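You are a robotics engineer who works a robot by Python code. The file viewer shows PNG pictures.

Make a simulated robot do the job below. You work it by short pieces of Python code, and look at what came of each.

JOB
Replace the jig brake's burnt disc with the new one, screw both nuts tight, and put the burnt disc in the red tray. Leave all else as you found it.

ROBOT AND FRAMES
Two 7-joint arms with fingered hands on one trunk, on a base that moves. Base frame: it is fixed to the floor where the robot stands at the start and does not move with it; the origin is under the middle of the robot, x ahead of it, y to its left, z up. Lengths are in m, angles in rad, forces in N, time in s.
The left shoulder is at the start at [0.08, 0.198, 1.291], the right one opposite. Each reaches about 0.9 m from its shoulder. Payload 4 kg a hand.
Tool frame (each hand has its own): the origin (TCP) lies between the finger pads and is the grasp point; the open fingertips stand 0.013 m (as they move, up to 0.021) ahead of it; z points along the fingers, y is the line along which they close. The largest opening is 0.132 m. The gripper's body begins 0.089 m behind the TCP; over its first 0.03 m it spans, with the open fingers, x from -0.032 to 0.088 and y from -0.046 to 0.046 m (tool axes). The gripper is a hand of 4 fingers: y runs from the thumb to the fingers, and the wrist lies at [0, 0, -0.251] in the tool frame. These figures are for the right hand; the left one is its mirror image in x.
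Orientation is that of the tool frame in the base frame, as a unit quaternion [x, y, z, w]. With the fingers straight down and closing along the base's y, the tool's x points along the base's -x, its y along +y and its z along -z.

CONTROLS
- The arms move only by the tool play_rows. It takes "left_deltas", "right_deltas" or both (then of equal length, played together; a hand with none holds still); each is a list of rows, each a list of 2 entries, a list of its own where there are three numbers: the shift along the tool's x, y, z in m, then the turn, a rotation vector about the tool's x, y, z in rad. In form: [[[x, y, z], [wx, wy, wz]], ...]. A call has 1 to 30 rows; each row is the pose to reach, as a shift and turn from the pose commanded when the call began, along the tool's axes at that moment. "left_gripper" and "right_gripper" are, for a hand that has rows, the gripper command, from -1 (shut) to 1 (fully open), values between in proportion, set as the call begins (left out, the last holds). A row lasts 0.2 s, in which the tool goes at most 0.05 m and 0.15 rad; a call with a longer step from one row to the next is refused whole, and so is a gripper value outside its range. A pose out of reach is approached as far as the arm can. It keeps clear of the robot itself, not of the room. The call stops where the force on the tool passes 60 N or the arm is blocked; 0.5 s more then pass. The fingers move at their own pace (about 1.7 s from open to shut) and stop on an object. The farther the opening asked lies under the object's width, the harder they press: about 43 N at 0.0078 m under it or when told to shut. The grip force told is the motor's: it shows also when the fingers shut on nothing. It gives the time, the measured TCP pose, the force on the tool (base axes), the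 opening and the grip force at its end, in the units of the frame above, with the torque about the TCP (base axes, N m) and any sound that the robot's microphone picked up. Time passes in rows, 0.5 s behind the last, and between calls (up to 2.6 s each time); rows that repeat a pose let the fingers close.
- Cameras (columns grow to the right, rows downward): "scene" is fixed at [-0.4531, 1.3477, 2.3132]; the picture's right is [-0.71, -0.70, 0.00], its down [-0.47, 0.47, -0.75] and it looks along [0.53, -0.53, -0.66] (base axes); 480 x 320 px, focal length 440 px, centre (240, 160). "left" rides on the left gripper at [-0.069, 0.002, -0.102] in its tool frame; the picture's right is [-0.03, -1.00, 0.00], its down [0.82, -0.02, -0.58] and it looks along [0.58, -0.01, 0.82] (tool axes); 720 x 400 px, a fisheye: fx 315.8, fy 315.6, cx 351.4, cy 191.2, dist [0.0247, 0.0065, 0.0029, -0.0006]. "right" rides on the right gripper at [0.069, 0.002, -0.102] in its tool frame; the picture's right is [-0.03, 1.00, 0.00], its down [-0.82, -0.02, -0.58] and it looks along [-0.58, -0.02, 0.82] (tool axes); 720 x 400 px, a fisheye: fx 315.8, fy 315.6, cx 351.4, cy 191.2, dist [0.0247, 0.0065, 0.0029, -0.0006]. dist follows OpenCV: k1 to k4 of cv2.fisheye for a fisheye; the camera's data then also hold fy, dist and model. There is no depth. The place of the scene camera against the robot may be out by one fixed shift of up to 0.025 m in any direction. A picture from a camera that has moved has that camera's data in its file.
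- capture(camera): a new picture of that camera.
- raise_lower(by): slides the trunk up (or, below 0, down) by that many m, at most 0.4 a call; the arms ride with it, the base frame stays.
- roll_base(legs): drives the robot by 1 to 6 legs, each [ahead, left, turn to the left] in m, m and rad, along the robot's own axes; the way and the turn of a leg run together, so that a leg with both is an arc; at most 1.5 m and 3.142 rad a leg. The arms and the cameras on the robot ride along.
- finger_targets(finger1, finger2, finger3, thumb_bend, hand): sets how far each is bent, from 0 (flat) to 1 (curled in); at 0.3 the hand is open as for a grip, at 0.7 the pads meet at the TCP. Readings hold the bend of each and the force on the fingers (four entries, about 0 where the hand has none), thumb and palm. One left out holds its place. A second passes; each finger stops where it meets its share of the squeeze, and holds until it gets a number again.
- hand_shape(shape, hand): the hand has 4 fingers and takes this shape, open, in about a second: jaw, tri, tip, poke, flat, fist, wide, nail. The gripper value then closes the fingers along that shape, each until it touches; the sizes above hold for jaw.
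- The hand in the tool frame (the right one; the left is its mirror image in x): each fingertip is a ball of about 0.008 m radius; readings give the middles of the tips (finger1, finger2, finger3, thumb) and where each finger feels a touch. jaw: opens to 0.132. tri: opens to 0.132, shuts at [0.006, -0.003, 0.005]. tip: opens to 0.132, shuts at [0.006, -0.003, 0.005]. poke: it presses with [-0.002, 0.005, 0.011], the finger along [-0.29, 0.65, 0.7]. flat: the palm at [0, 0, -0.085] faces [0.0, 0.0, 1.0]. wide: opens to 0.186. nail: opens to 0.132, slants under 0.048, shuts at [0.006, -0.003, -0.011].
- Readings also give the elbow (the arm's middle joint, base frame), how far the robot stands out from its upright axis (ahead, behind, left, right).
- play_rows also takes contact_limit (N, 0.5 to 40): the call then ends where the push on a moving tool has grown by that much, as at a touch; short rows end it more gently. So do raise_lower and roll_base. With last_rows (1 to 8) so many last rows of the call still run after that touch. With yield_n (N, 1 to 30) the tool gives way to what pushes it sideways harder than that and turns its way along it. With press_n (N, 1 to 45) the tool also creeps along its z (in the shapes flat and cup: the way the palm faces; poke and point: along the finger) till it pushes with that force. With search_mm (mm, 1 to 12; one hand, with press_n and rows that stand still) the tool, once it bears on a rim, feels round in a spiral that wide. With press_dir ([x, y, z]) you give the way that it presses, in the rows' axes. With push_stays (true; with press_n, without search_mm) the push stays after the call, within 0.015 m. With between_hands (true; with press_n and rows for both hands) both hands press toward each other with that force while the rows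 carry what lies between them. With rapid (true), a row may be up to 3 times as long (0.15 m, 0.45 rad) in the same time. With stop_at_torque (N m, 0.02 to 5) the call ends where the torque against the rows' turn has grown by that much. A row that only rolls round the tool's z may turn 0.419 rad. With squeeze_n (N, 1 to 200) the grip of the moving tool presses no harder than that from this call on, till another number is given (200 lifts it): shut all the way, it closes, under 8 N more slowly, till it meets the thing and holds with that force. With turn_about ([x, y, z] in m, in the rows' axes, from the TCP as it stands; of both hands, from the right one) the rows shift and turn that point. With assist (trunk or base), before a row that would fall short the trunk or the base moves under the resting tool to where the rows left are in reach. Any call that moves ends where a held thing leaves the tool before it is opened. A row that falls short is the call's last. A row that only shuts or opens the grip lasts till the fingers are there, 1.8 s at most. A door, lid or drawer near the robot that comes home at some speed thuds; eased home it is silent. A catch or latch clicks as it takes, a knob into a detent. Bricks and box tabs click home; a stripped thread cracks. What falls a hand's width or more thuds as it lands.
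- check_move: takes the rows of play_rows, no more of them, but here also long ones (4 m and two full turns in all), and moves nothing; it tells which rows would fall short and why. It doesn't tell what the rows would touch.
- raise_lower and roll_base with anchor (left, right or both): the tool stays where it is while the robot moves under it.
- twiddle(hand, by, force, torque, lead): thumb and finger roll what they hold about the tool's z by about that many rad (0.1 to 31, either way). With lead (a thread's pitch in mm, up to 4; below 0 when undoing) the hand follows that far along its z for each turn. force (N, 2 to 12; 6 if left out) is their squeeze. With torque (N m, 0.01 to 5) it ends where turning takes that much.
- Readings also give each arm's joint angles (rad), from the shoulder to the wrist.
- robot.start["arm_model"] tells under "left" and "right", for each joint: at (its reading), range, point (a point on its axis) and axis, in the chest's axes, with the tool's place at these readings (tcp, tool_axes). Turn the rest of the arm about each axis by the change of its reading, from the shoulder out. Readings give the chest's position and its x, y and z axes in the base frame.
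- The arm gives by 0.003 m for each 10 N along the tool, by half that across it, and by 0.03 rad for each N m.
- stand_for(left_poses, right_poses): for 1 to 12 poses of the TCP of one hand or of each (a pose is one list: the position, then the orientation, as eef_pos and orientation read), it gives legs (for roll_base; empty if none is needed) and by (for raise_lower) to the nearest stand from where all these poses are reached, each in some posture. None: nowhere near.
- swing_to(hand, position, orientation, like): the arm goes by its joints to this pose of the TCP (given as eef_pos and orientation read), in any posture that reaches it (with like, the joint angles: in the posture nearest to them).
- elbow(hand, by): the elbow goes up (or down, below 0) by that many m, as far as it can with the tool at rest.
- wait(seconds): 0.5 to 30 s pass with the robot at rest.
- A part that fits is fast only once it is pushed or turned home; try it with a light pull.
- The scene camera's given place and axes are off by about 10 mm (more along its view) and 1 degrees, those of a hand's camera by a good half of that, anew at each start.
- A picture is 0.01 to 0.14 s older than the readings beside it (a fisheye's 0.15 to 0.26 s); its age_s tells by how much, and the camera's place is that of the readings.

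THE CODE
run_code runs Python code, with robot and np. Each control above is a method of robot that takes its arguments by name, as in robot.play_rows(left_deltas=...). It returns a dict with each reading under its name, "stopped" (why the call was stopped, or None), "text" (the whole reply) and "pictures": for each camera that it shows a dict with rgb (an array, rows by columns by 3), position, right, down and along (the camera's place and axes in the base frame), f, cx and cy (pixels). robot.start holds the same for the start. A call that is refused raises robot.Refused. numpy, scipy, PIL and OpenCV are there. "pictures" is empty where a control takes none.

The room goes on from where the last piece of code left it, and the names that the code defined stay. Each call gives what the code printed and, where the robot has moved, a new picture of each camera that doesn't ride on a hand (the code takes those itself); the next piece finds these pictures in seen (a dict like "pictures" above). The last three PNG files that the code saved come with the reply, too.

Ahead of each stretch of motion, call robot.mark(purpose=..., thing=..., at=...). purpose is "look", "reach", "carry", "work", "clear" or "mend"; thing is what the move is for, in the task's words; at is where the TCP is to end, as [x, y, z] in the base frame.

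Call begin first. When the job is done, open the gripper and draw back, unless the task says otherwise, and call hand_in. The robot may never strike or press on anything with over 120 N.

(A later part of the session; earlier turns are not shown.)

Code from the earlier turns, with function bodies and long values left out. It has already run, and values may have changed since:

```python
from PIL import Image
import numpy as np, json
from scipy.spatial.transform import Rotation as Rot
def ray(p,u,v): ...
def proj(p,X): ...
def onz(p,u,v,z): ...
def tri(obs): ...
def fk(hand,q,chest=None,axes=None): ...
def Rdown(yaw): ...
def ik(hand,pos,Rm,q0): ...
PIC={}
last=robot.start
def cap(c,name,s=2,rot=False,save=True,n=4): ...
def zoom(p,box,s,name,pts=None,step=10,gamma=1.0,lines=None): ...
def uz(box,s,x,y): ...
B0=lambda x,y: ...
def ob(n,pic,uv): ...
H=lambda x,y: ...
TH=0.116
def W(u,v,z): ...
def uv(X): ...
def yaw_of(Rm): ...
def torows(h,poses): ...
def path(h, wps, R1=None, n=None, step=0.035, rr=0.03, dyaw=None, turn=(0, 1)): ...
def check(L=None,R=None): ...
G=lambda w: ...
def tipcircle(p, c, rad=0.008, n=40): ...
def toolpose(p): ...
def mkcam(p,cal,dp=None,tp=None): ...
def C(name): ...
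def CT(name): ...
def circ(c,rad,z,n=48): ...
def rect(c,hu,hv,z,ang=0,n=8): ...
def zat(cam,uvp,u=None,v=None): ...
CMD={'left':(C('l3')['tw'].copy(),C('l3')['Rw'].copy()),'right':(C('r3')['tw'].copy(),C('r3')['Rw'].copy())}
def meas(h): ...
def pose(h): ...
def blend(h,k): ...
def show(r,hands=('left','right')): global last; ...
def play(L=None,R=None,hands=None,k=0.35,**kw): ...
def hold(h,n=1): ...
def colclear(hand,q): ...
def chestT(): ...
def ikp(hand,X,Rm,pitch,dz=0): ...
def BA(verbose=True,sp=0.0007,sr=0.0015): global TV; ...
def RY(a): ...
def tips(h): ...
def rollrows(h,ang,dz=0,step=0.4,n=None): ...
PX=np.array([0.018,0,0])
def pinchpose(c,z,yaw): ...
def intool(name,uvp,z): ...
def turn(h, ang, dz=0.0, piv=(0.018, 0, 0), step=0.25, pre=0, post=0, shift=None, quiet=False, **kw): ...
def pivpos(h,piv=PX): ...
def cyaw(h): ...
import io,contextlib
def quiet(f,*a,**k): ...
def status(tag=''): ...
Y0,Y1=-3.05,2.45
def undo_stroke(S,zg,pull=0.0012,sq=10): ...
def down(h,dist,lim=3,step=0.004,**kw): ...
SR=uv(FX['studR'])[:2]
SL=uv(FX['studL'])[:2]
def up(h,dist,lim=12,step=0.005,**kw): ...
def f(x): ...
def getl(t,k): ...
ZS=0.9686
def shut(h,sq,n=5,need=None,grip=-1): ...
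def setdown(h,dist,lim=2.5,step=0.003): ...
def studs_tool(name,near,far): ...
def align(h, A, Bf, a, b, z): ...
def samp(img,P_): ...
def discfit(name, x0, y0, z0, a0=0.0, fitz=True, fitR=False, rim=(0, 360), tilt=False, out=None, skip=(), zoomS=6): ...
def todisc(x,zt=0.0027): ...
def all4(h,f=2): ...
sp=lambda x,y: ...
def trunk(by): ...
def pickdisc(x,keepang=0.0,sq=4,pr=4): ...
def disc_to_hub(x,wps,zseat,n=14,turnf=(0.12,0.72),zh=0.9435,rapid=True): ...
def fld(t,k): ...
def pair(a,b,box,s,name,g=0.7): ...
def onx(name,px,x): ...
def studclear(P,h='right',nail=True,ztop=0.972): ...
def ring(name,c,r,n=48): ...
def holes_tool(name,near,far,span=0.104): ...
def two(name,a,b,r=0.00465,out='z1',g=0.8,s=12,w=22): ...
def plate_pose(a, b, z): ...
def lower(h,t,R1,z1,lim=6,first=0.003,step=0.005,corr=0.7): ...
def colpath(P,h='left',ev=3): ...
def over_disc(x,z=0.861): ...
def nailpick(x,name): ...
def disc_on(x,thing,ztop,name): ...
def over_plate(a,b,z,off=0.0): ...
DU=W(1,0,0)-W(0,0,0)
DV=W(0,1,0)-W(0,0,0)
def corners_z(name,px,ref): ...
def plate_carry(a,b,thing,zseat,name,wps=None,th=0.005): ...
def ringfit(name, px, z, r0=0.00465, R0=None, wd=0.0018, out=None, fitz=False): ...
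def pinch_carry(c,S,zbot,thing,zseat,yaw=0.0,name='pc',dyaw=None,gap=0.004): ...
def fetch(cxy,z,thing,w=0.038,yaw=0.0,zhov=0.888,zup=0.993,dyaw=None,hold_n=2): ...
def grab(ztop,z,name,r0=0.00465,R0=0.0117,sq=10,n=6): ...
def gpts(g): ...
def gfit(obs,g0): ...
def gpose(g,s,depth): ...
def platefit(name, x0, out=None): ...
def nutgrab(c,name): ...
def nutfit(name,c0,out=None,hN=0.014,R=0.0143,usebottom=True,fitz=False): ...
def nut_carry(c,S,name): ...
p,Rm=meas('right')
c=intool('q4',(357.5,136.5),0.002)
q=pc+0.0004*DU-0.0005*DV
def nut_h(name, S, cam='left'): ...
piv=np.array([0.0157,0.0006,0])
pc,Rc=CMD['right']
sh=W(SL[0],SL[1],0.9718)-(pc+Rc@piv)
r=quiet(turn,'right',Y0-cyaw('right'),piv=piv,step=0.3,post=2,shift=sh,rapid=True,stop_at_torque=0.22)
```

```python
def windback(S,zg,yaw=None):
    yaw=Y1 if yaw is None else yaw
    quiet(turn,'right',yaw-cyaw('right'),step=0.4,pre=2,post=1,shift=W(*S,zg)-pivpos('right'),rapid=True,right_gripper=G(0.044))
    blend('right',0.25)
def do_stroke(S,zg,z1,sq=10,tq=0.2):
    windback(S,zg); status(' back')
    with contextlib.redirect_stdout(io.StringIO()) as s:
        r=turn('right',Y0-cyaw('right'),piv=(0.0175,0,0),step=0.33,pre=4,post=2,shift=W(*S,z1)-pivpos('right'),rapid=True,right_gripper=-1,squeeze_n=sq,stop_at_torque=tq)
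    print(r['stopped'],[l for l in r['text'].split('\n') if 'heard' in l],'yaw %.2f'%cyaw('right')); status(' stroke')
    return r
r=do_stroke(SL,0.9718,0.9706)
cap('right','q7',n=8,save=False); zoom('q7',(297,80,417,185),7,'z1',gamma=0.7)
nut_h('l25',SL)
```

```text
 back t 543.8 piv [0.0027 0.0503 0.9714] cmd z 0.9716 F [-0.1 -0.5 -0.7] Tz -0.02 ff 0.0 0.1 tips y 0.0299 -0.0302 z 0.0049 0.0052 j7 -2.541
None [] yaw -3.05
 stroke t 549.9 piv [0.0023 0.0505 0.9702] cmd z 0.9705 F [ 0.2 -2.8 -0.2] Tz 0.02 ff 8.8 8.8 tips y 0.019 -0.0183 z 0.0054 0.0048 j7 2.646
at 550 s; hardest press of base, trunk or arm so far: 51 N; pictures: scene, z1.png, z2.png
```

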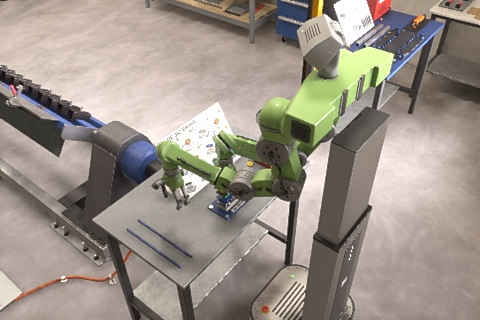

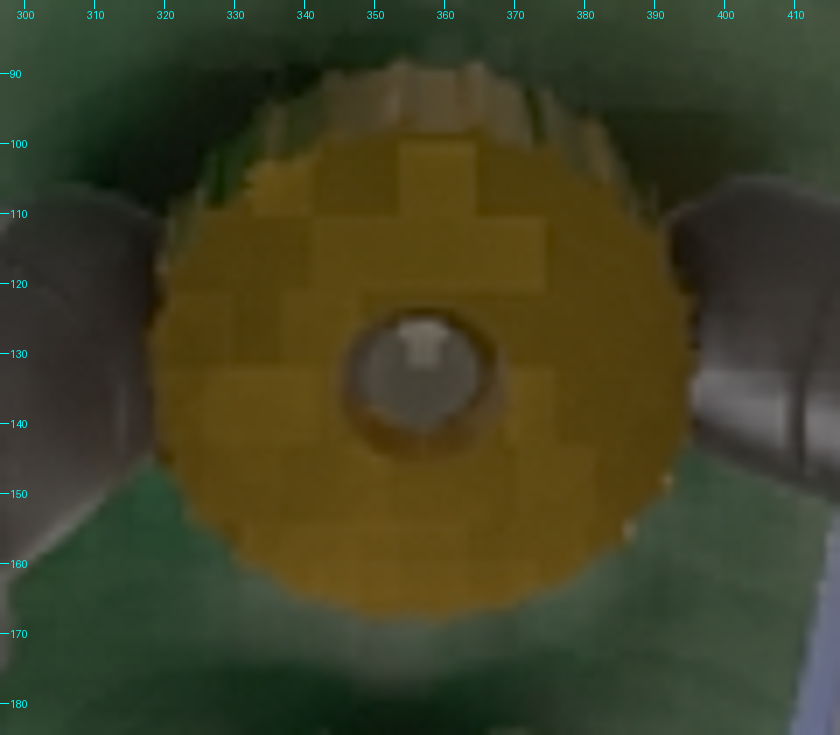

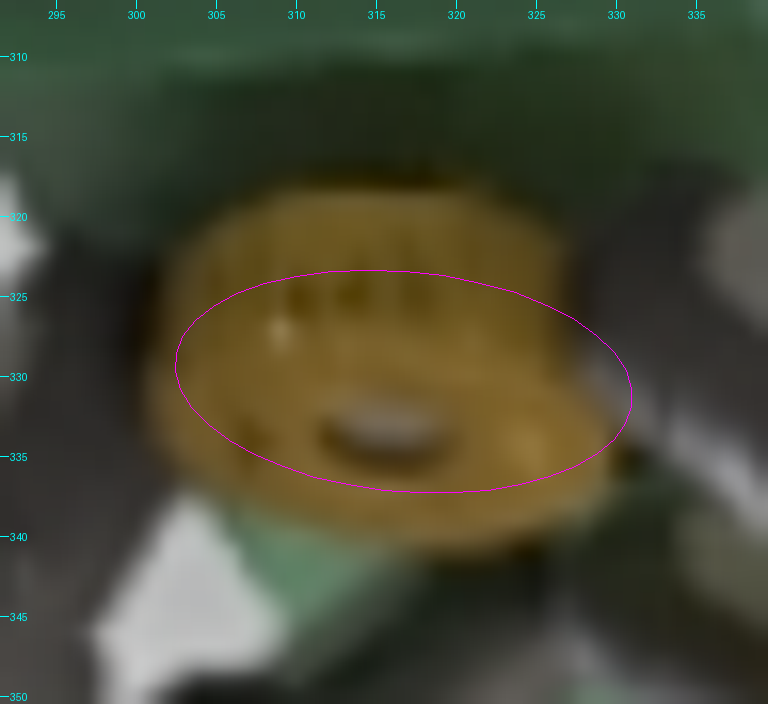

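```python
r=do_stroke(SL,0.9710,0.9701)
cap('right','q8',n=8,save=False); zoom('q8',(297,80,417,185),7,'z1',gamma=0.7)
nut_h('l26',SL)
```

```text
back t 554.7 piv [0.002  0.0513 0.9701] cmd z 0.9707 F [0.6 1.3 0.7] Tz -0.02 ff 0.1 0.0 tips y 0.0297 -0.0304 z 0.0052 0.0045 j7 -2.529
None [] yaw -3.05
 stroke t 560.5 piv [0.0028 0.0505 0.9696] cmd z 0.9700 F [-1.1  0.5  0. ] Tz 0.04 ff 8.0 9.7 tips y 0.0184 -0.0181 z 0.0051 0.0057 j7 2.616
at 561 s; hardest press of base, trunk or arm so far: 51 N; pictures: scene, z1.png, z2.png
```

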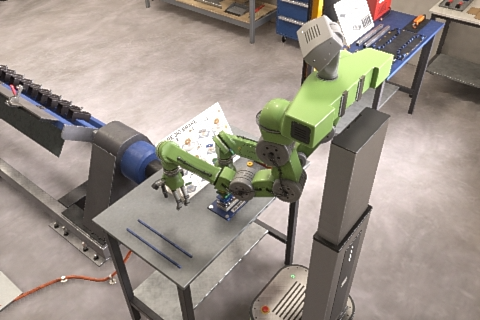

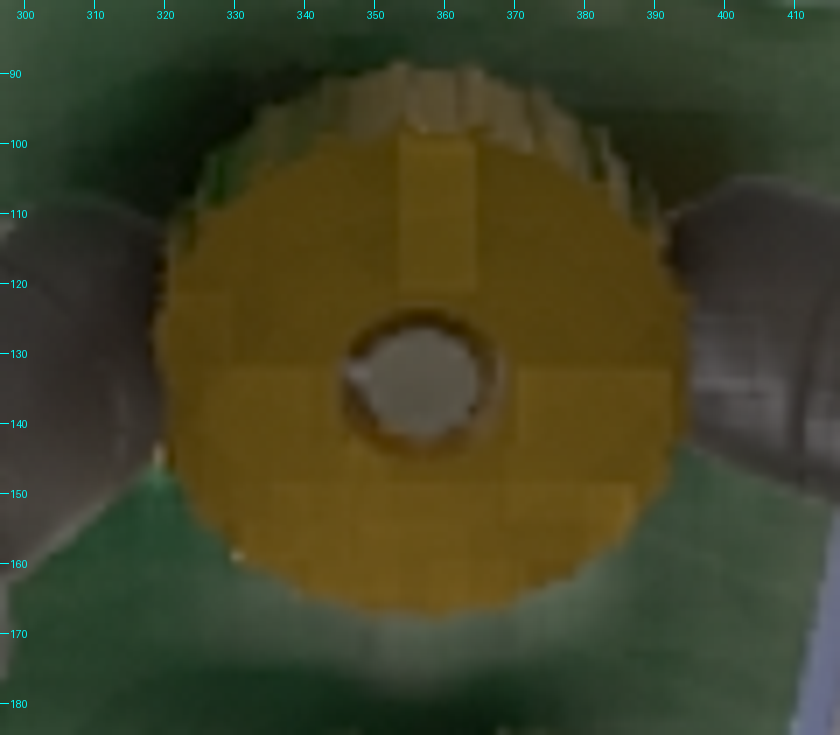

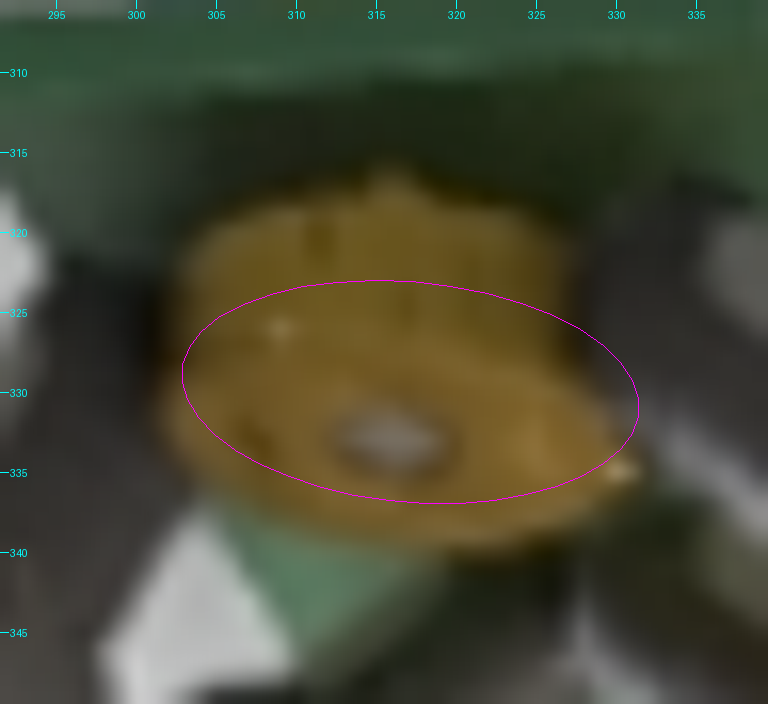

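```python
r=do_stroke(SL,0.9706,0.9699,sq=18,tq=0.2)
cap('right','q9',n=8,save=False); zoom('q9',(297,80,417,185),7,'z1',gamma=0.7)
nut_h('l27',SL)
```

```text
back t 565.5 piv [0.0022 0.0504 0.9718] cmd z 0.9708 F [ 0.9 -0.   0.1] Tz 0.03 ff 0.0 0.0 tips y 0.0297 -0.0303 z 0.0056 0.0053 j7 -2.538
None [] yaw -3.05
 stroke t 571.2 piv [0.0025 0.0515 0.9694] cmd z 0.9698 F [-1.5 -0.5  0.4] Tz 0.03 ff 16.0 17.6 tips y 0.018 -0.018 z 0.005 0.0051 j7 2.628
at 571 s; hardest press of base, trunk or arm so far: 51 N; pictures: scene, z1.png, z2.png
```

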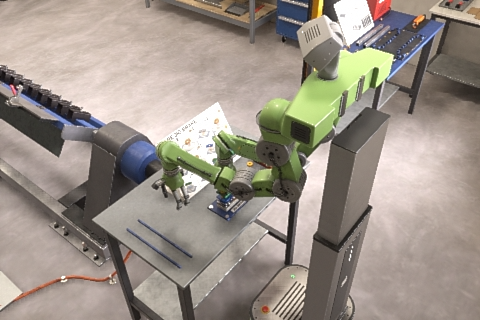

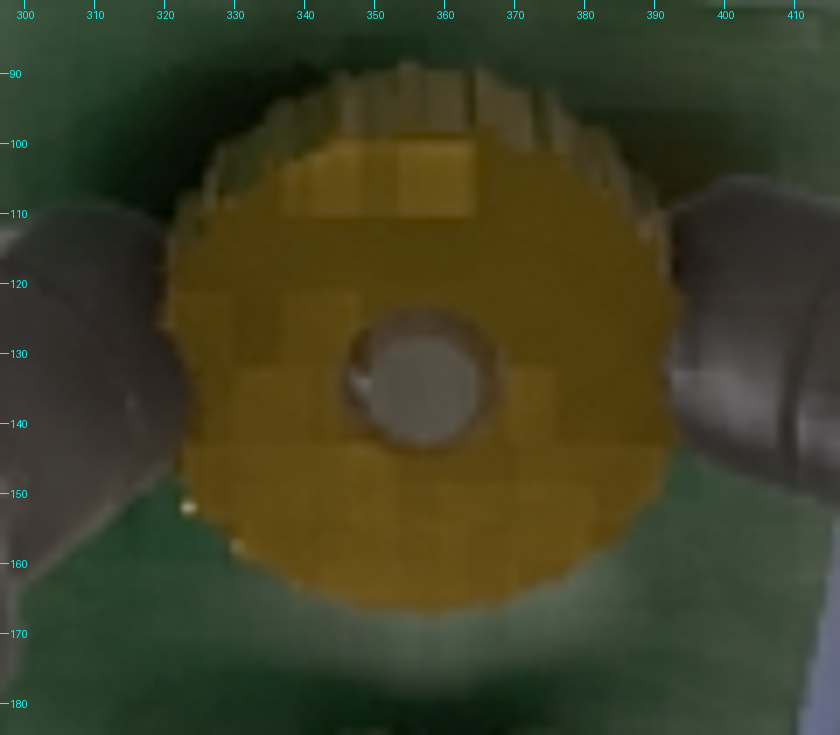

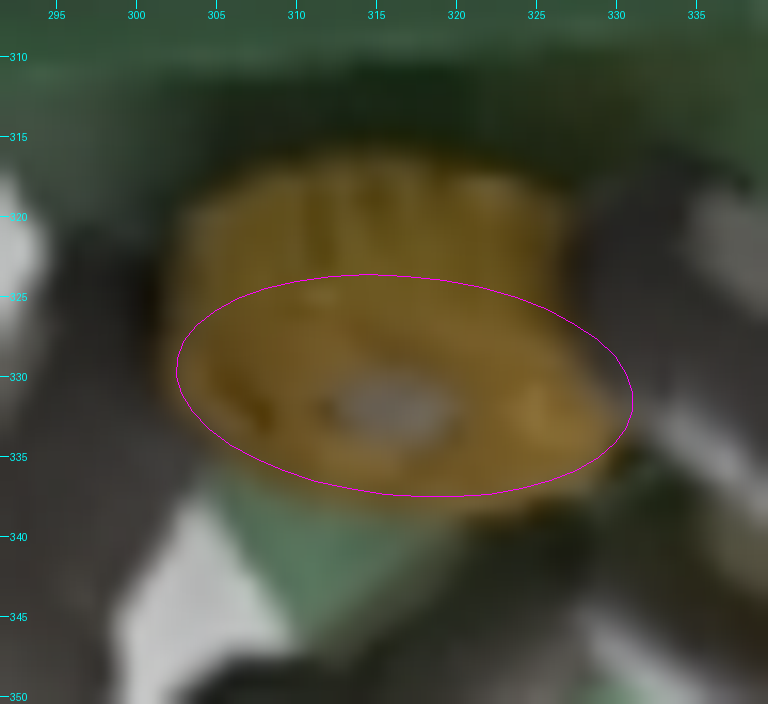

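```python
cands=[]
for k,p_ in PIC.items():
    if p_['cam']=='right':
        R_=Rot.from_quat(p_['quat']).as_matrix(); q=uv(p_['tcp']+R_@PX)
        if q[2]<0.975 and q[2]>0.965 and min(np.hypot(*(q[:2]-SL)),np.hypot(*(q[:2]-SR)))<0.006 and k[0]=='r': print(k,q,round((yaw_of(R_)-TH-np.pi/2+np.pi)%(2*np.pi)-np.pi,2),p_['tips'][0,1])
print([ (k,uv(p_['tcp']).round(3).tolist()) for k,p_ in PIC.items() if p_['cam']=='left' and p_['tcp'][2]>1.02][:12])
```

```text
r10 [ 0.0025 -0.0535  0.9719] 0.82 0.0288
r11 [ 0.0024 -0.0536  0.9718] 0.82 0.0198
r14 [ 0.0034 -0.0544  0.9743] -2.85 0.031
r15 [ 0.0028 -0.0566  0.9696] -2.85 0.0194
r16 [ 0.002  -0.0554  0.9705] -2.37 0.0176
r17 [ 0.0038 -0.055   0.9701] -1.15 0.0176
r18 [ 0.0033 -0.0532  0.972 ] 2.45 0.0176
r31 [ 0.0022 -0.0531  0.9746] 0.0 0.0263
[('l21', [0.082, 0.251, 1.024]), ('l26', [0.081, 0.251, 1.025]), ('l27', [0.081, 0.251, 1.025]), ('l44', [0.075, 0.249, 1.026]), ('l22', [0.081, 0.251, 1.025]), ('l23', [0.081, 0.251, 1.025]), ('l24', [0.081, 0.251, 1.025]), ('l25', [0.081, 0.251, 1.025])]
at 571 s; hardest press of base, trunk or arm so far: 51 N; pictures: none, as the robot has not moved
```

```python
pair(['r10','r15','r16','q9'],None,(312,90,402,180),4,'z1',g=0.65)
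print([k for k in PIC][:60])
```

```text
['l0', 'r0', 'r1', 'l1', 'r2', 'l2', 'r3', 'l3', 'r4', 'l4', 's4', 'r5', 'l5', 'r6', 'l6', 'r7', 'r8', 'r9', 'l9', 'r10', 'r11', 'r12', 'r13', 'r14', 'r15', 'l15', 'r16', 'r17', 'r18', 'l18', 'r19', 'l19', 'r20', 'l20', 'r21', 'l21', 'r22', 'r23', 'r24', 'r25', 'r26', 'l26', 'r27', 'l27', 'l28', 'r28', 'l29', 'l30', 'r30', 'r31', 'r32', 'r33', 'r34', 'r35', 'r36', 'r37', 'l38', 'r38', 'l39', 'r39']
at 571 s; hardest press of base, trunk or arm so far: 51 N; pictures: z1.png
```

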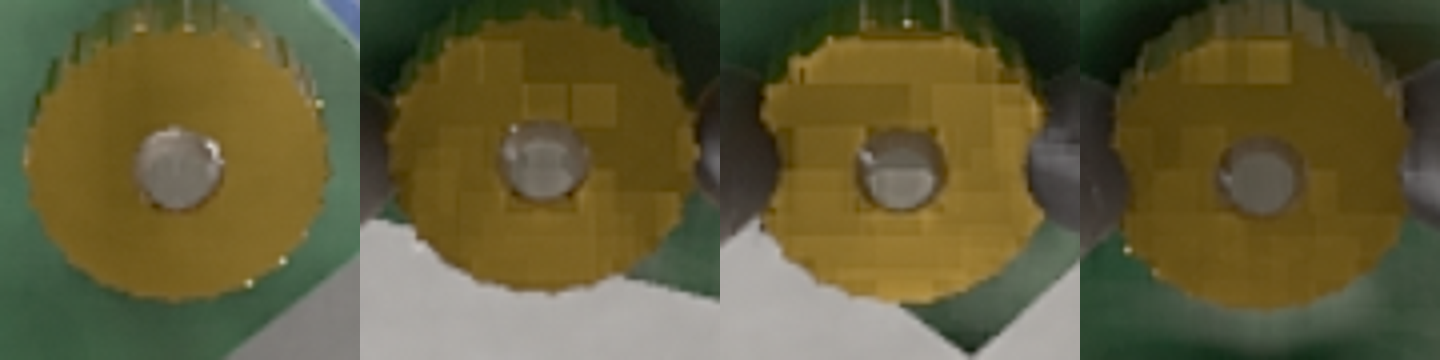

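```python
def tight(S,z,ang,tq,step=0.2,pre=0,**kw):
    with contextlib.redirect_stdout(io.StringIO()) as s:
        r=turn('right',ang,piv=(0.0175,0,0),step=step,pre=pre,shift=W(*S,z)-pivpos('right'),stop_at_torque=tq,**({'rapid':True} if step>0.15 else {}),**kw)
    print(r['stopped'],[l for l in r['text'].split('\n') if 'heard' in l],'yaw %.2f'%cyaw('right'),'T',r['right_ft_torque']); status(' tight')
    return r
windback(SL,0.9699); status('back')
p,Rm=meas('right'); t=CMD['right'][0].copy(); t[2]+=0.9697-p[2]
r=quiet(play,R=[(t,CMD['right'][1])]*6,right_gripper=-1,squeeze_n=25,k=0); status('grip')
r=tight(SL,0.9697,Y0-cyaw('right'),0.3)
cap('right','q10',n=8,save=False); zoom('q10',(297,80,417,185),7,'z1',gamma=0.7)
```

```text
back t 576.1 piv [0.0033 0.051  0.9694] cmd z 0.9697 F [0.5 0.1 0.4] Tz -0.00 ff 0.0 0.1 tips y 0.0299 -0.0301 z 0.0042 0.0046 j7 -2.545
grip t 578.6 piv [0.0035 0.0518 0.9697] cmd z 0.9701 F [-0.  0. -0.] Tz 0.02 ff 10.3 9.9 tips y 0.0184 -0.0194 z 0.0042 0.0046 j7 -2.541
None [] yaw -3.05 T [-0.05, -0.03, 0.11]
 tight t 585.4 piv [0.0019 0.0515 0.9686] cmd z 0.9696 F [-2.1  1.2  0.1] Tz 0.07 ff 21.8 24.0 tips y 0.018 -0.0174 z 0.0045 0.0047 j7 2.616
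at 585 s; hardest press of base, trunk or arm so far: 51 N; pictures: scene, z1.png
```

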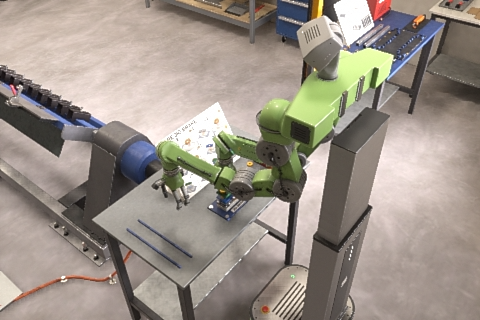

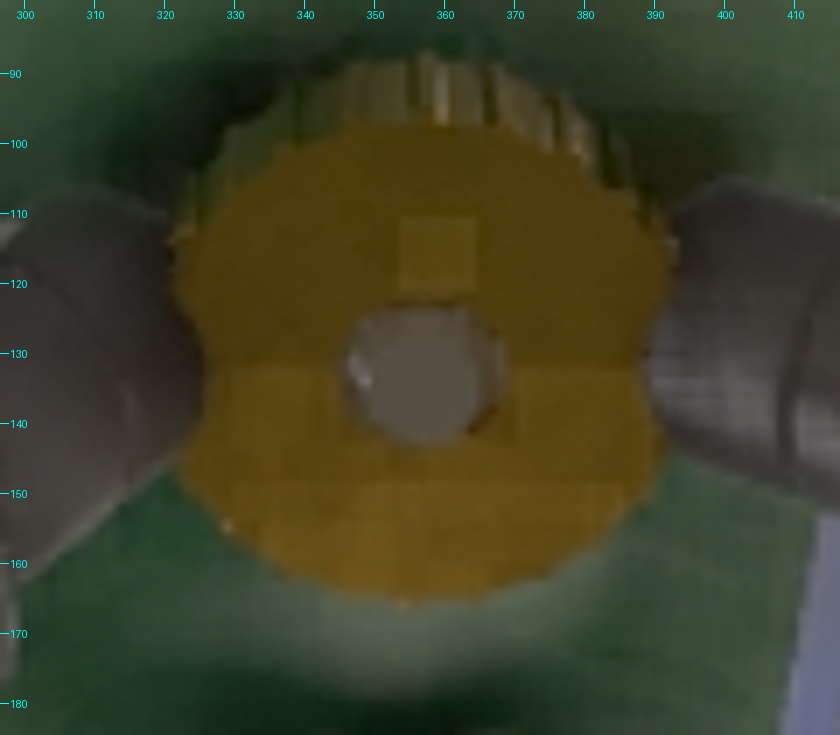

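```python
def deepgrip(S,sq=27,z=0.9689):
    p,Rm=meas('right'); pc,Rc=CMD['right']; t=pc+(W(*S,z)-(p+Rm@np.array([0.0175,0,0])))*0.8
    r=quiet(play,R=[(t,Rc)]*7,right_gripper=-1,squeeze_n=sq,k=0)
    for _ in range(2):
        if min(last['right_finger forces'][i] for i in (0,4))>0.75*sq: break
        r=robot.wait(seconds=0.5); quiet(lambda:(show(r,['right']),r)[1])
    status('grip')
windback(SL,0.9702,yaw=-0.2); status('back')
deepgrip(SL)
cap('right','q11',n=8,save=False)
r=tight(SL,CMD['right'][0][2],-1.2,0.42,step=0.12)
cap('right','q12',n=8,save=False); pair(['q11','q12'],None,(297,80,417,185),6,'z1',g=0.65)
```

```text
back t 589.4 piv [0.0037 0.05   0.9708] cmd z 0.9704 F [0.2 0.6 0.2] Tz 0.03 ff 0.0 0.0 tips y 0.0296 -0.0296 z 0.0051 0.0052 j7 0.019
grip t 591.7 piv [0.0026 0.0473 0.968 ] cmd z 0.9689 F [ 0.3 -1.9  0.3] Tz -0.00 ff 20.5 20.8 tips y 0.0176 -0.0165 z 0.0031 0.004 j7 0.024
None [] yaw -1.40 T [0.03, 0.03, 0.08]
 tight t 594.3 piv [-0.0011  0.0485  0.9667] cmd z 0.9689 F [-9.5 -2.6 -0.4] Tz 0.06 ff 23.8 24.4 tips y 0.0176 -0.0162 z 0.0031 0.004 j7 1.126
at 595 s; hardest press of base, trunk or arm so far: 51 N; pictures: scene, z1.png
```

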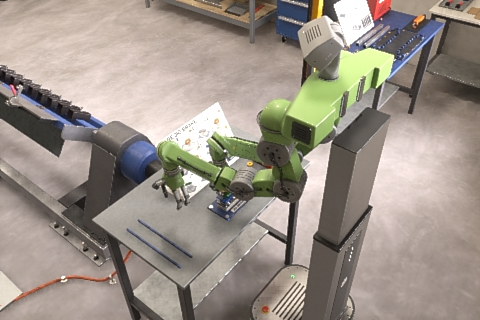

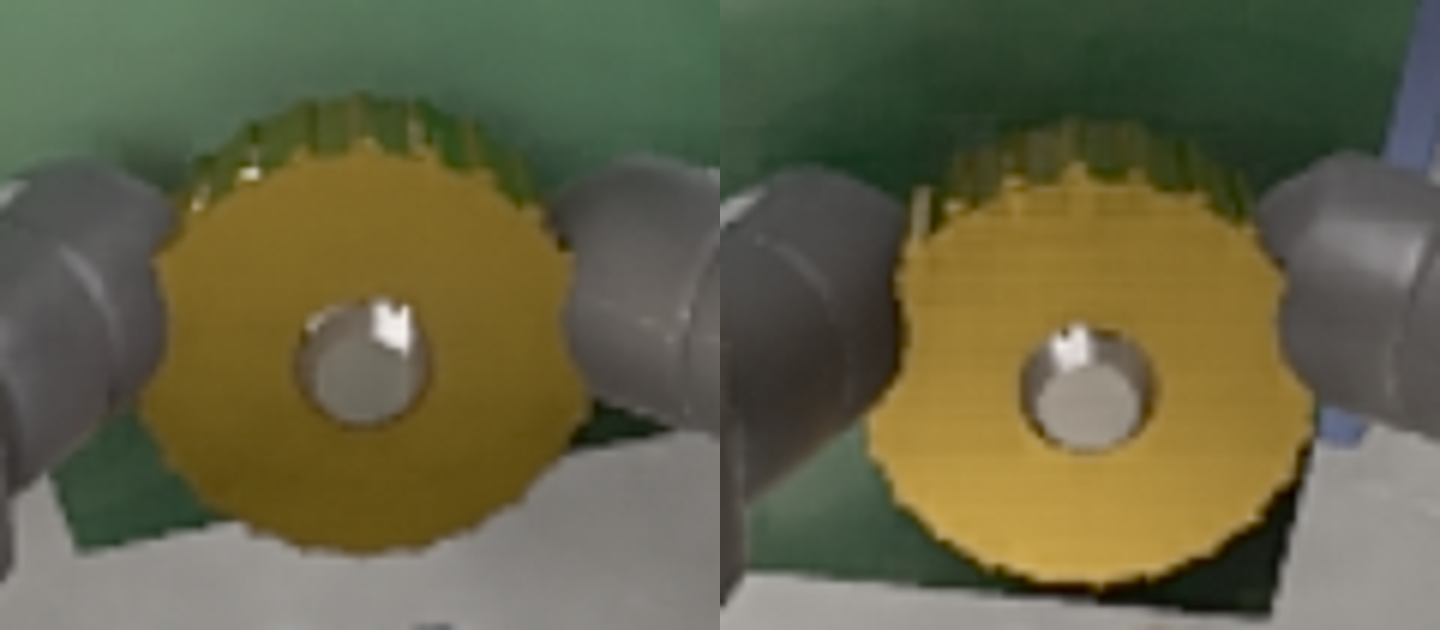

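```python
cap('left','l31',n=8,save=False)
pair(['l22','l27','l31'],None,(275,255,395,385),4,'z1',g=0.8)
cap('right','q13',n=6)
print(last['text'])
```

```text
time: 594.3
left_eef_pos: [0.6272, 0.6582, 1.0244]
left_orientation: [-0.676, 0.737, -0.001, -0.001]
left_force: [-0.9, -0.3, -0.4]
left_ft_torque: [-0.01, 0.01, 0.01]
left_grip_width: 0.0706
left_grasp_force: 0.2
left_shape: jaw
left_bend: [0.48, 0.48, 0.49, 0.48]
left_finger forces: [0.0, 0.0, 0.0, 0.0, 0.0, 0.0]
left_fingertips: [[-0.0178, 0.0442, 0.0048], [0.0185, 0.0438, 0.0055], [0.0178, -0.0431, 0.005], [-0.0186, -0.0433, 0.0051]]
left_joint angles: [0.333, -0.332, 1.375, 0.881, 2.161, 2.498, -1.517]
left_elbow: [0.3584, 0.5322, 1.2055]
right_eef_pos: [0.5867, 0.4532, 0.9667]
right_orientation: [-0.144, 0.99, 0.0, -0.001]
right_force: [-9.1, -3.7, -0.4]
right_ft_torque: [0.03, 0.03, 0.08]
right_grip_width: 0.0138
right_grasp_force: 27.4
right_shape: tip
right_bend: [0.65, 0.72, 0.72, 0.64]
right_finger forces: [23.8, 0.1, 0.0, 0.1, 24.4, 0.0]
right_fingertips: [[0.0181, 0.0176, 0.0031], [-0.018, 0.005, 0.0039], [-0.0187, -0.0053, 0.0036], [0.0179, -0.0162, 0.004]]
right_touch: [[0.016, 0.014, 0.0044], -, -, [0.0174, -0.0123, 0.004]]
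right_joint angles: [-0.798, 0.267, 0.304, 1.407, 2.072, 2.609, 1.126]
right_elbow: [0.4064, 0.2174, 1.1335]
right joints allow a turn about the tool's z of: [1.92, -4.363]
trunk travel left (down, up): [-0.829, 0.011]
robot x, y, heading: [0.2064, 0.2776, 0.116]
stands out: [0.542, 0.275, 0.426, 0.293]
chest position: [0.204, 0.2772, 1.4143]
chest axes: [[0.9932, 0.1163, -0.0001], [-0.1163, 0.9932, -0.0005], [0.0, 0.0006, 1.0]]
hardest press of base, trunk or arm so far: 51 N
stops so far: 1
at 595 s; hardest press of base, trunk or arm so far: 51 N; pictures: z1.png, q13.png
```

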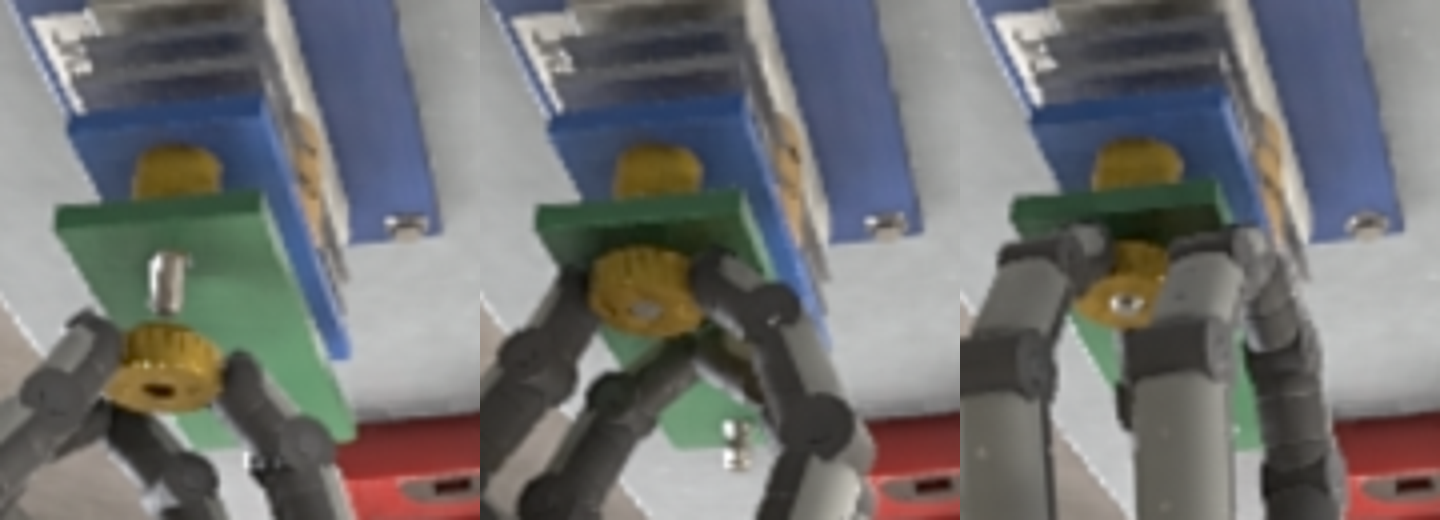

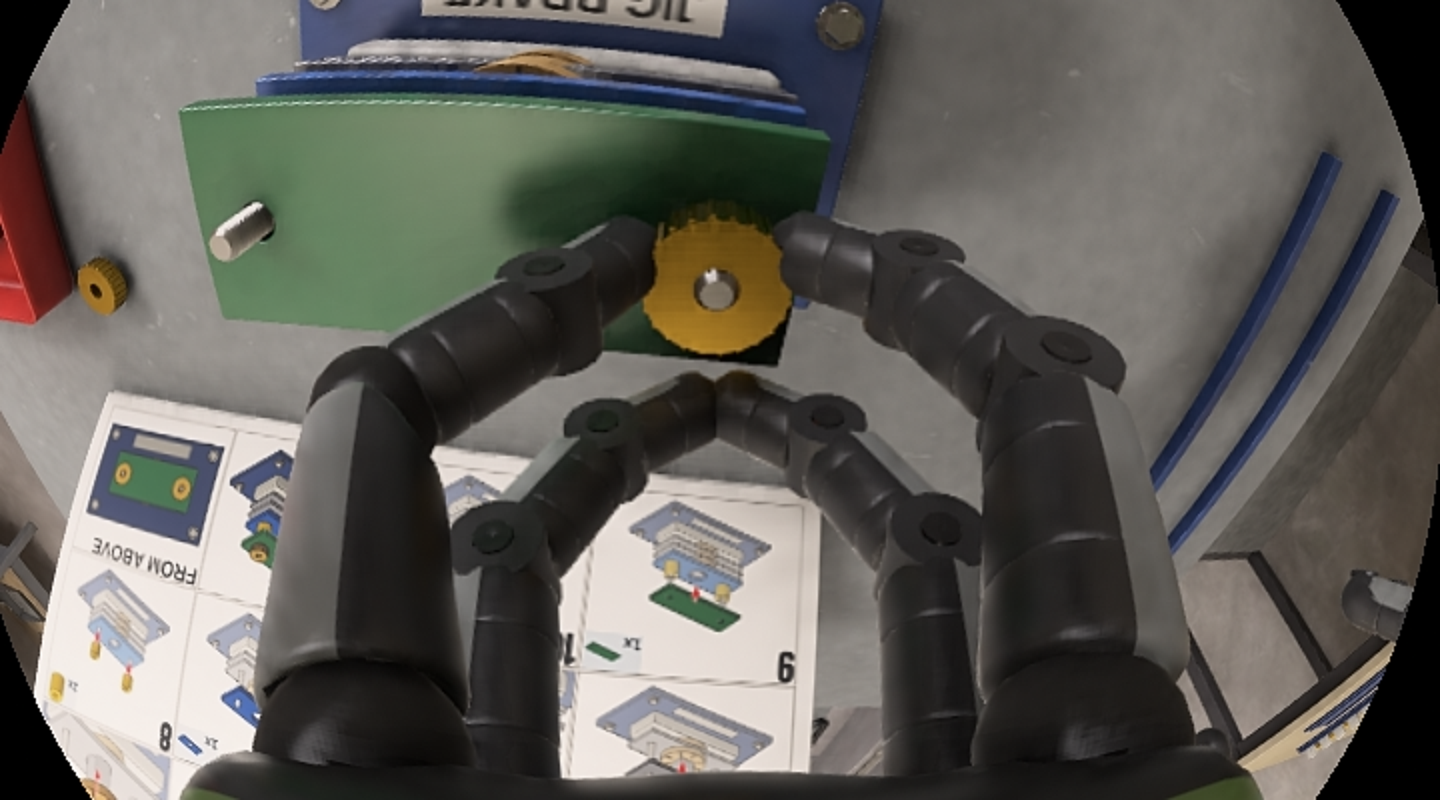

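```python
def zc(k,cx,cy,w=16,s=11):
    im=Image.fromarray((255*(np.clip(PIC[k]['rgb'],0,255)/255.)**0.6).astype(np.uint8)).crop((cx-w,cy-w,cx+w,cy+w)); return im.resize((2*w*s,2*w*s),Image.BICUBIC)
cap('right','q13',n=10,save=False)
items=[('r10',357,132),('r15',358,130),('q8',357,134),('q9',357,134),('q10',357,133),('q11',357,140),('q13',358,144),('r16',357,132)]
o=Image.new('RGB',(352*4,352*2))
for i,(k,cx,cy) in enumerate(items): o.paste(zc(k,cx,cy),(352*(i%4),352*(i//4)))
o.save('z1.png')
for k in ('r10','r15','r16','q7','q8','q9','q10','q11','q13'):
    p_=PIC[k]; tp=toolpose(p_); 
    try:
        c0=intool(k,dict((a,(b,c_)) for a,b,c_ in items).get(k,(357,134)),tp[0][2]-0.967); c_=nutfit(k,c0,usebottom=False); print('   ',uv(tp[0]))
    except Exception as e: print(k,e)
```

```text
nut r10 [0.0156 0.0001 0.005 ] n 42 res top -0.02 bottom 0.00 rms 0.14
    [-0.0101 -0.0408  0.972 ]
nut r15 [0.0182 0.0008 0.0028] n 42 res top 0.01 bottom 0.00 rms 0.13
    [ 0.008  -0.0722  0.9698]
nut r16 [0.0167 0.0008 0.0031] n 42 res top 0.01 bottom 0.00 rms 0.23
    [ 0.0146 -0.068   0.9701]
nut q7 [0.0153 0.0003 0.0031] n 42 res top 0.02 bottom 0.00 rms 0.14
    [0.004  0.0326 0.9701]
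nut q8 [0.0159 0.0004 0.0026] n 42 res top 0.02 bottom 0.00 rms 0.15
    [0.0045 0.0326 0.9696]
nut q9 [0.0163 0.0004 0.0023] n 42 res top 0.03 bottom 0.00 rms 0.14
    [0.0041 0.0336 0.9693]
nut q10 [0.0174 0.0003 0.0015] n 42 res top 0.01 bottom 0.00 rms 0.11
    [0.0035 0.0335 0.9685]
nut q11 [0.0149 0.0003 0.0011] n 42 res top 0.02 bottom 0.00 rms 0.16
    [0.0061 0.0649 0.9681]
nut q13 [ 0.0124  0.0009 -0.0004] n 42 res top 0.00 bottom 0.00 rms 0.11
    [0.0166 0.0516 0.9666]
at 595 s; hardest press of base, trunk or arm so far: 51 N; pictures: z1.png
```

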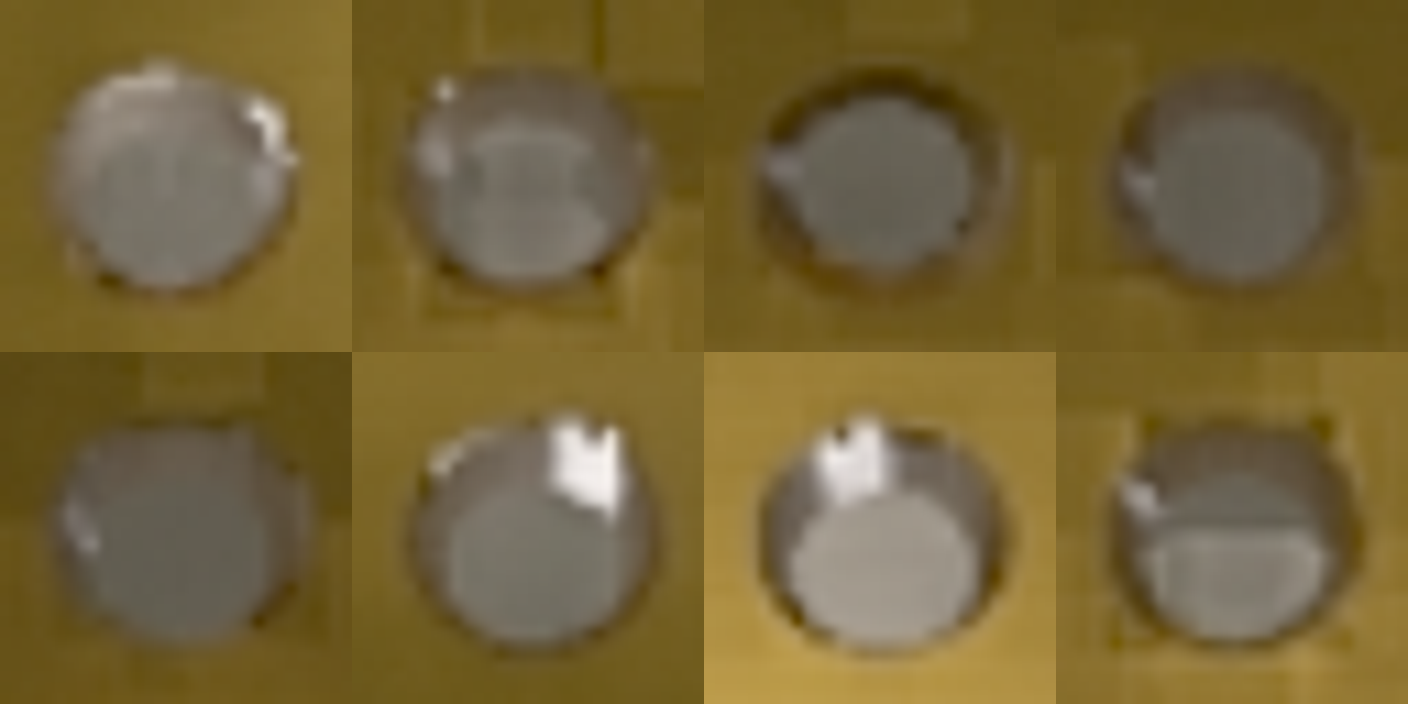

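```python
robot.mark(purpose='clear',thing='left nut',at=pinchpose(SL,0.99,-1.2)[0].tolist())
p,Rm=CMD['right']
r=quiet(play,R=[(p+[0,0,z],Rm) for z in (0.0005,0.002,0.006,0.013,0.019,0.022)],right_gripper=G(0.044)); status('up')
cap('left','l32',n=8,save=False); cap('right','q14',n=6)
pair(['l22','l31','l32'],None,(275,255,395,385),4,'z1',g=0.8)
```

```text
up t 599.1 piv [0.002  0.0501 0.9915] cmd z 0.9911 F [-0.1 -0.3 -0.2] Tz -0.01 ff 0.0 0.1 tips y 0.03 -0.0303 z 0.0061 0.0047 j7 1.016
at 599 s; hardest press of base, trunk or arm so far: 51 N; pictures: scene, q14.png, z1.png
```

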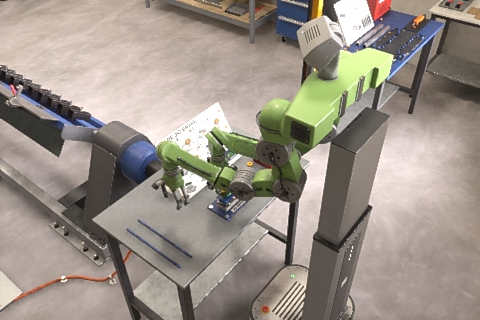

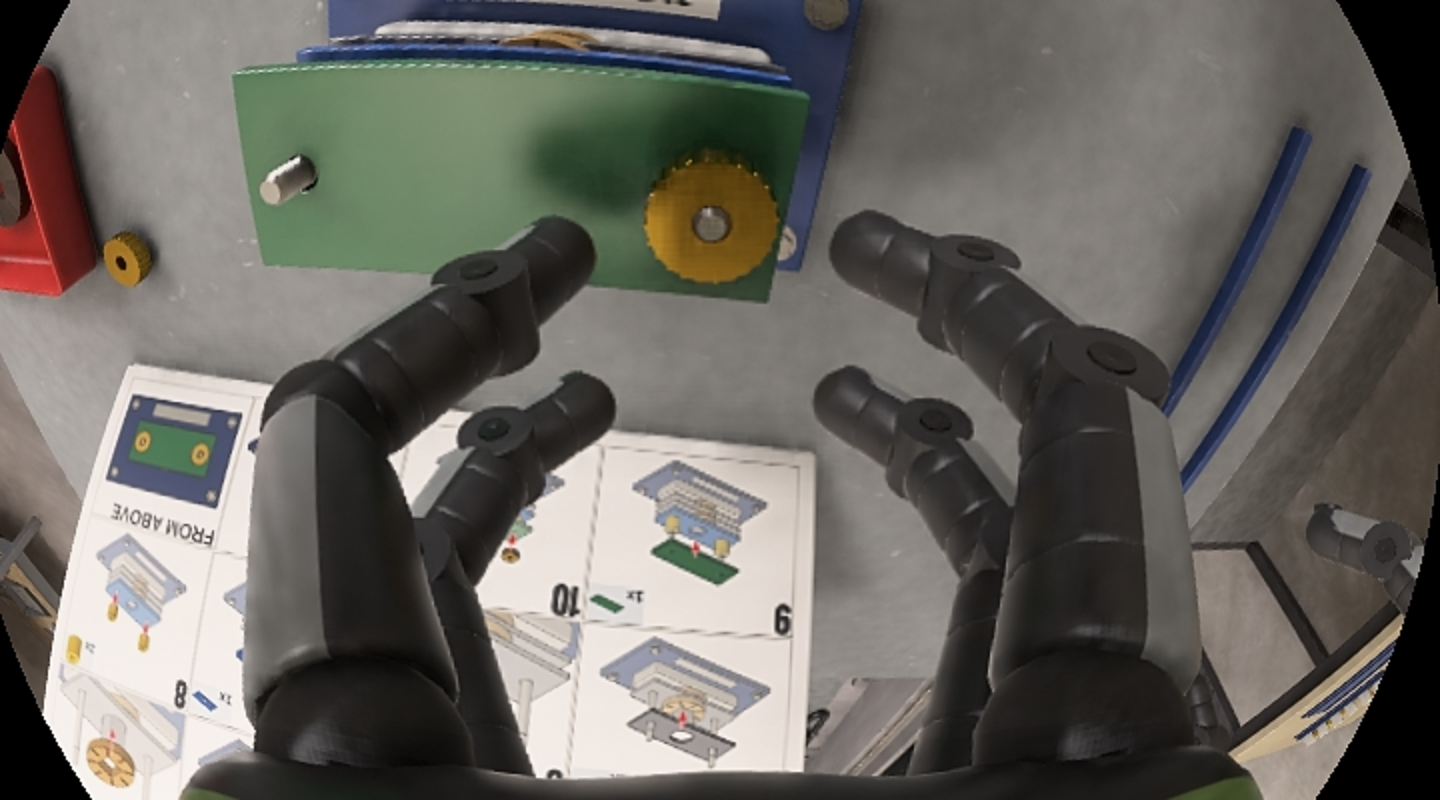

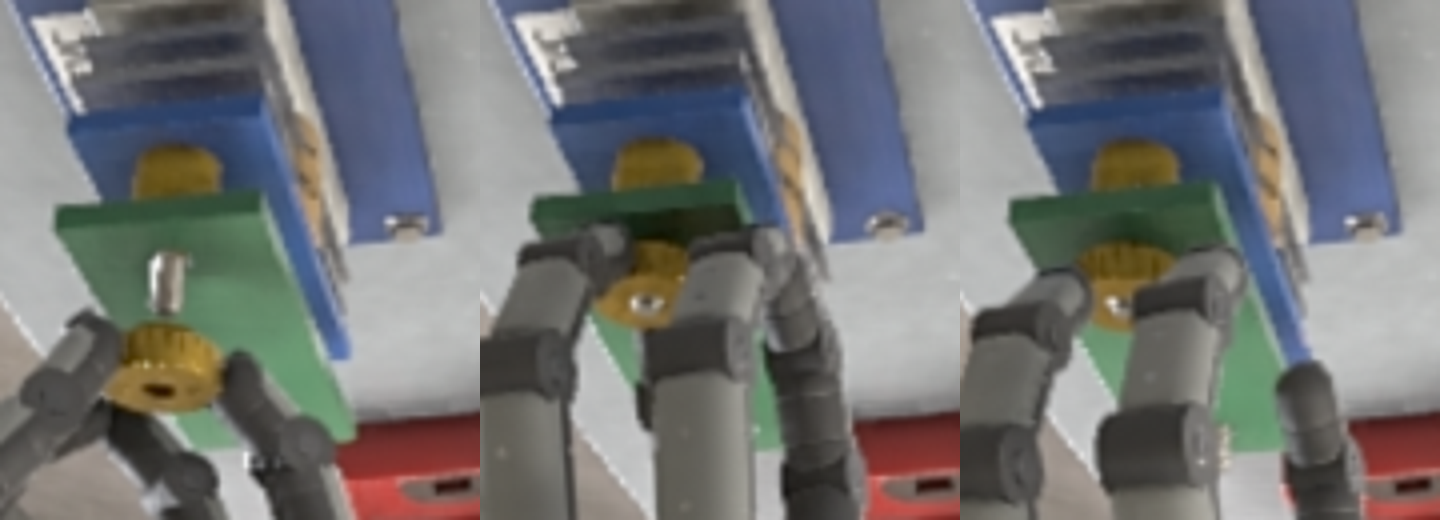

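```python
print([(k,uv(PIC[k]['tcp']).round(3).tolist()) for k in ['r5','r6','r7','r8','r9','r22','r23','r24','r25','r26','r27','r28']])
print([(k,uv(p_['tcp']).round(3).tolist()) for k,p_ in PIC.items() if p_['cam']=='left'])
zoom('q14',(105,20,265,145),8,'z1',gamma=0.8); zoom('q14',(300,30,420,160),8,'z2',gamma=0.7)
cap('scene','s9',save=False)
Image.fromarray(PIC['r22']['rgb'].astype(np.uint8)).resize((1440,800),Image.BICUBIC).save('z3.png')
```

```text
[('r5', [0.002, -0.053, 0.971]), ('r6', [0.002, -0.053, 0.972]), ('r7', [0.003, -0.054, 0.972]), ('r8', [0.002, -0.054, 0.972]), ('r9', [0.002, -0.054, 0.972]), ('r22', [0.089, -0.23, 0.874]), ('r23', [0.088, -0.23, 0.866]), ('r24', [0.088, -0.231, 0.905]), ('r25', [0.005, 0.033, 0.985]), ('r26', [-0.01, 0.036, 0.978]), ('r27', [0.088, -0.196, 0.866]), ('r28', [0.034, -0.199, 1.0])]
[('l0', [0.07, 0.25, 0.99]), ('l1', [0.07, 0.249, 0.99]), ('l2', [0.07, 0.249, 0.99]), ('l3', [0.004, -0.002, 0.986]), ('l4', [0.003, -0.0, 0.897]), ('l5', [0.061, 0.368, 0.897]), ('l6', [0.06, 0.368, 0.865]), ('l9', [0.002, -0.001, 0.906]), ('l15', [0.079, 0.143, 0.897]), ('l18', [0.002, -0.024, 0.986]), ('l19', [0.002, -0.023, 0.961]), ('l20', [0.004, -0.022, 0.954]), ('l21', [0.082, 0.251, 1.024]), ('l26', [0.081, 0.251, 1.025]), ('l27', [0.081, 0.251, 1.025]), ('l28', [0.001, -0.003, 0.956]), ('l29', [0.003, -0.003, 0.992]), ('l30', [0.081, 0.172, 0.986]), ('l38', [0.004, -0.003, 0.96]), ('l39', [0.003, -0.001, 0.922]), ('l40', [0.002, -0.001, 0.995]), ('l41', [0.165, 0.369, 0.881]), ('l42', [0.165, 0.367, 0.866]), ('l43', [0.164, 0.367, 0.891]), ('l44', [0.075, 0.249, 1.026]), ('l50', [0.004, -0.002, 0.944]), ('l51', [0.001, -0.003, 0.909]), ('l52', [0.003, -0.004, 0.994]), ('l53', [0.06, 0.369, 0.874]), ('l54', [0.06, 0.367, 0.867]),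 ('l59', [0.0, -0.003, 0.946]), ('l60', [0.002, -0.001, 0.896]), ('l61', [0.002, -0.0, 0.995]), ('l62', [0.07, 0.25, 0.99]), ('l72', [0.07, 0.25, 0.99]), ('l7', [0.002, -0.001, 0.983]), ('l8', [0.003, 0.001, 0.906]), ('l10', [0.163, 0.366, 0.901]), ('l11', [0.165, 0.367, 0.867]), ('l12', [0.003, -0.003, 0.985]), ('l13', [0.003, -0.002, 0.925]), ('l14', [0.078, 0.245, 0.945]), ('l16', [0.079, 0.14, 0.866]), ('l17', [0.079, 0.141, 0.865]), ('l22', [0.081, 0.251, 1.025]), ('l23', [0.081, 0.251, 1.025]), ('l24', [0.081, 0.251, 1.025]), ('l25', [0.081, 0.251, 1.025]), ('l31', [0.08, 0.25, 1.024]), ('l32', [0.08, 0.25, 1.025])]
at 599 s; hardest press of base, trunk or arm so far: 51 N; pictures: z1.png, z2.png, z3.png
```

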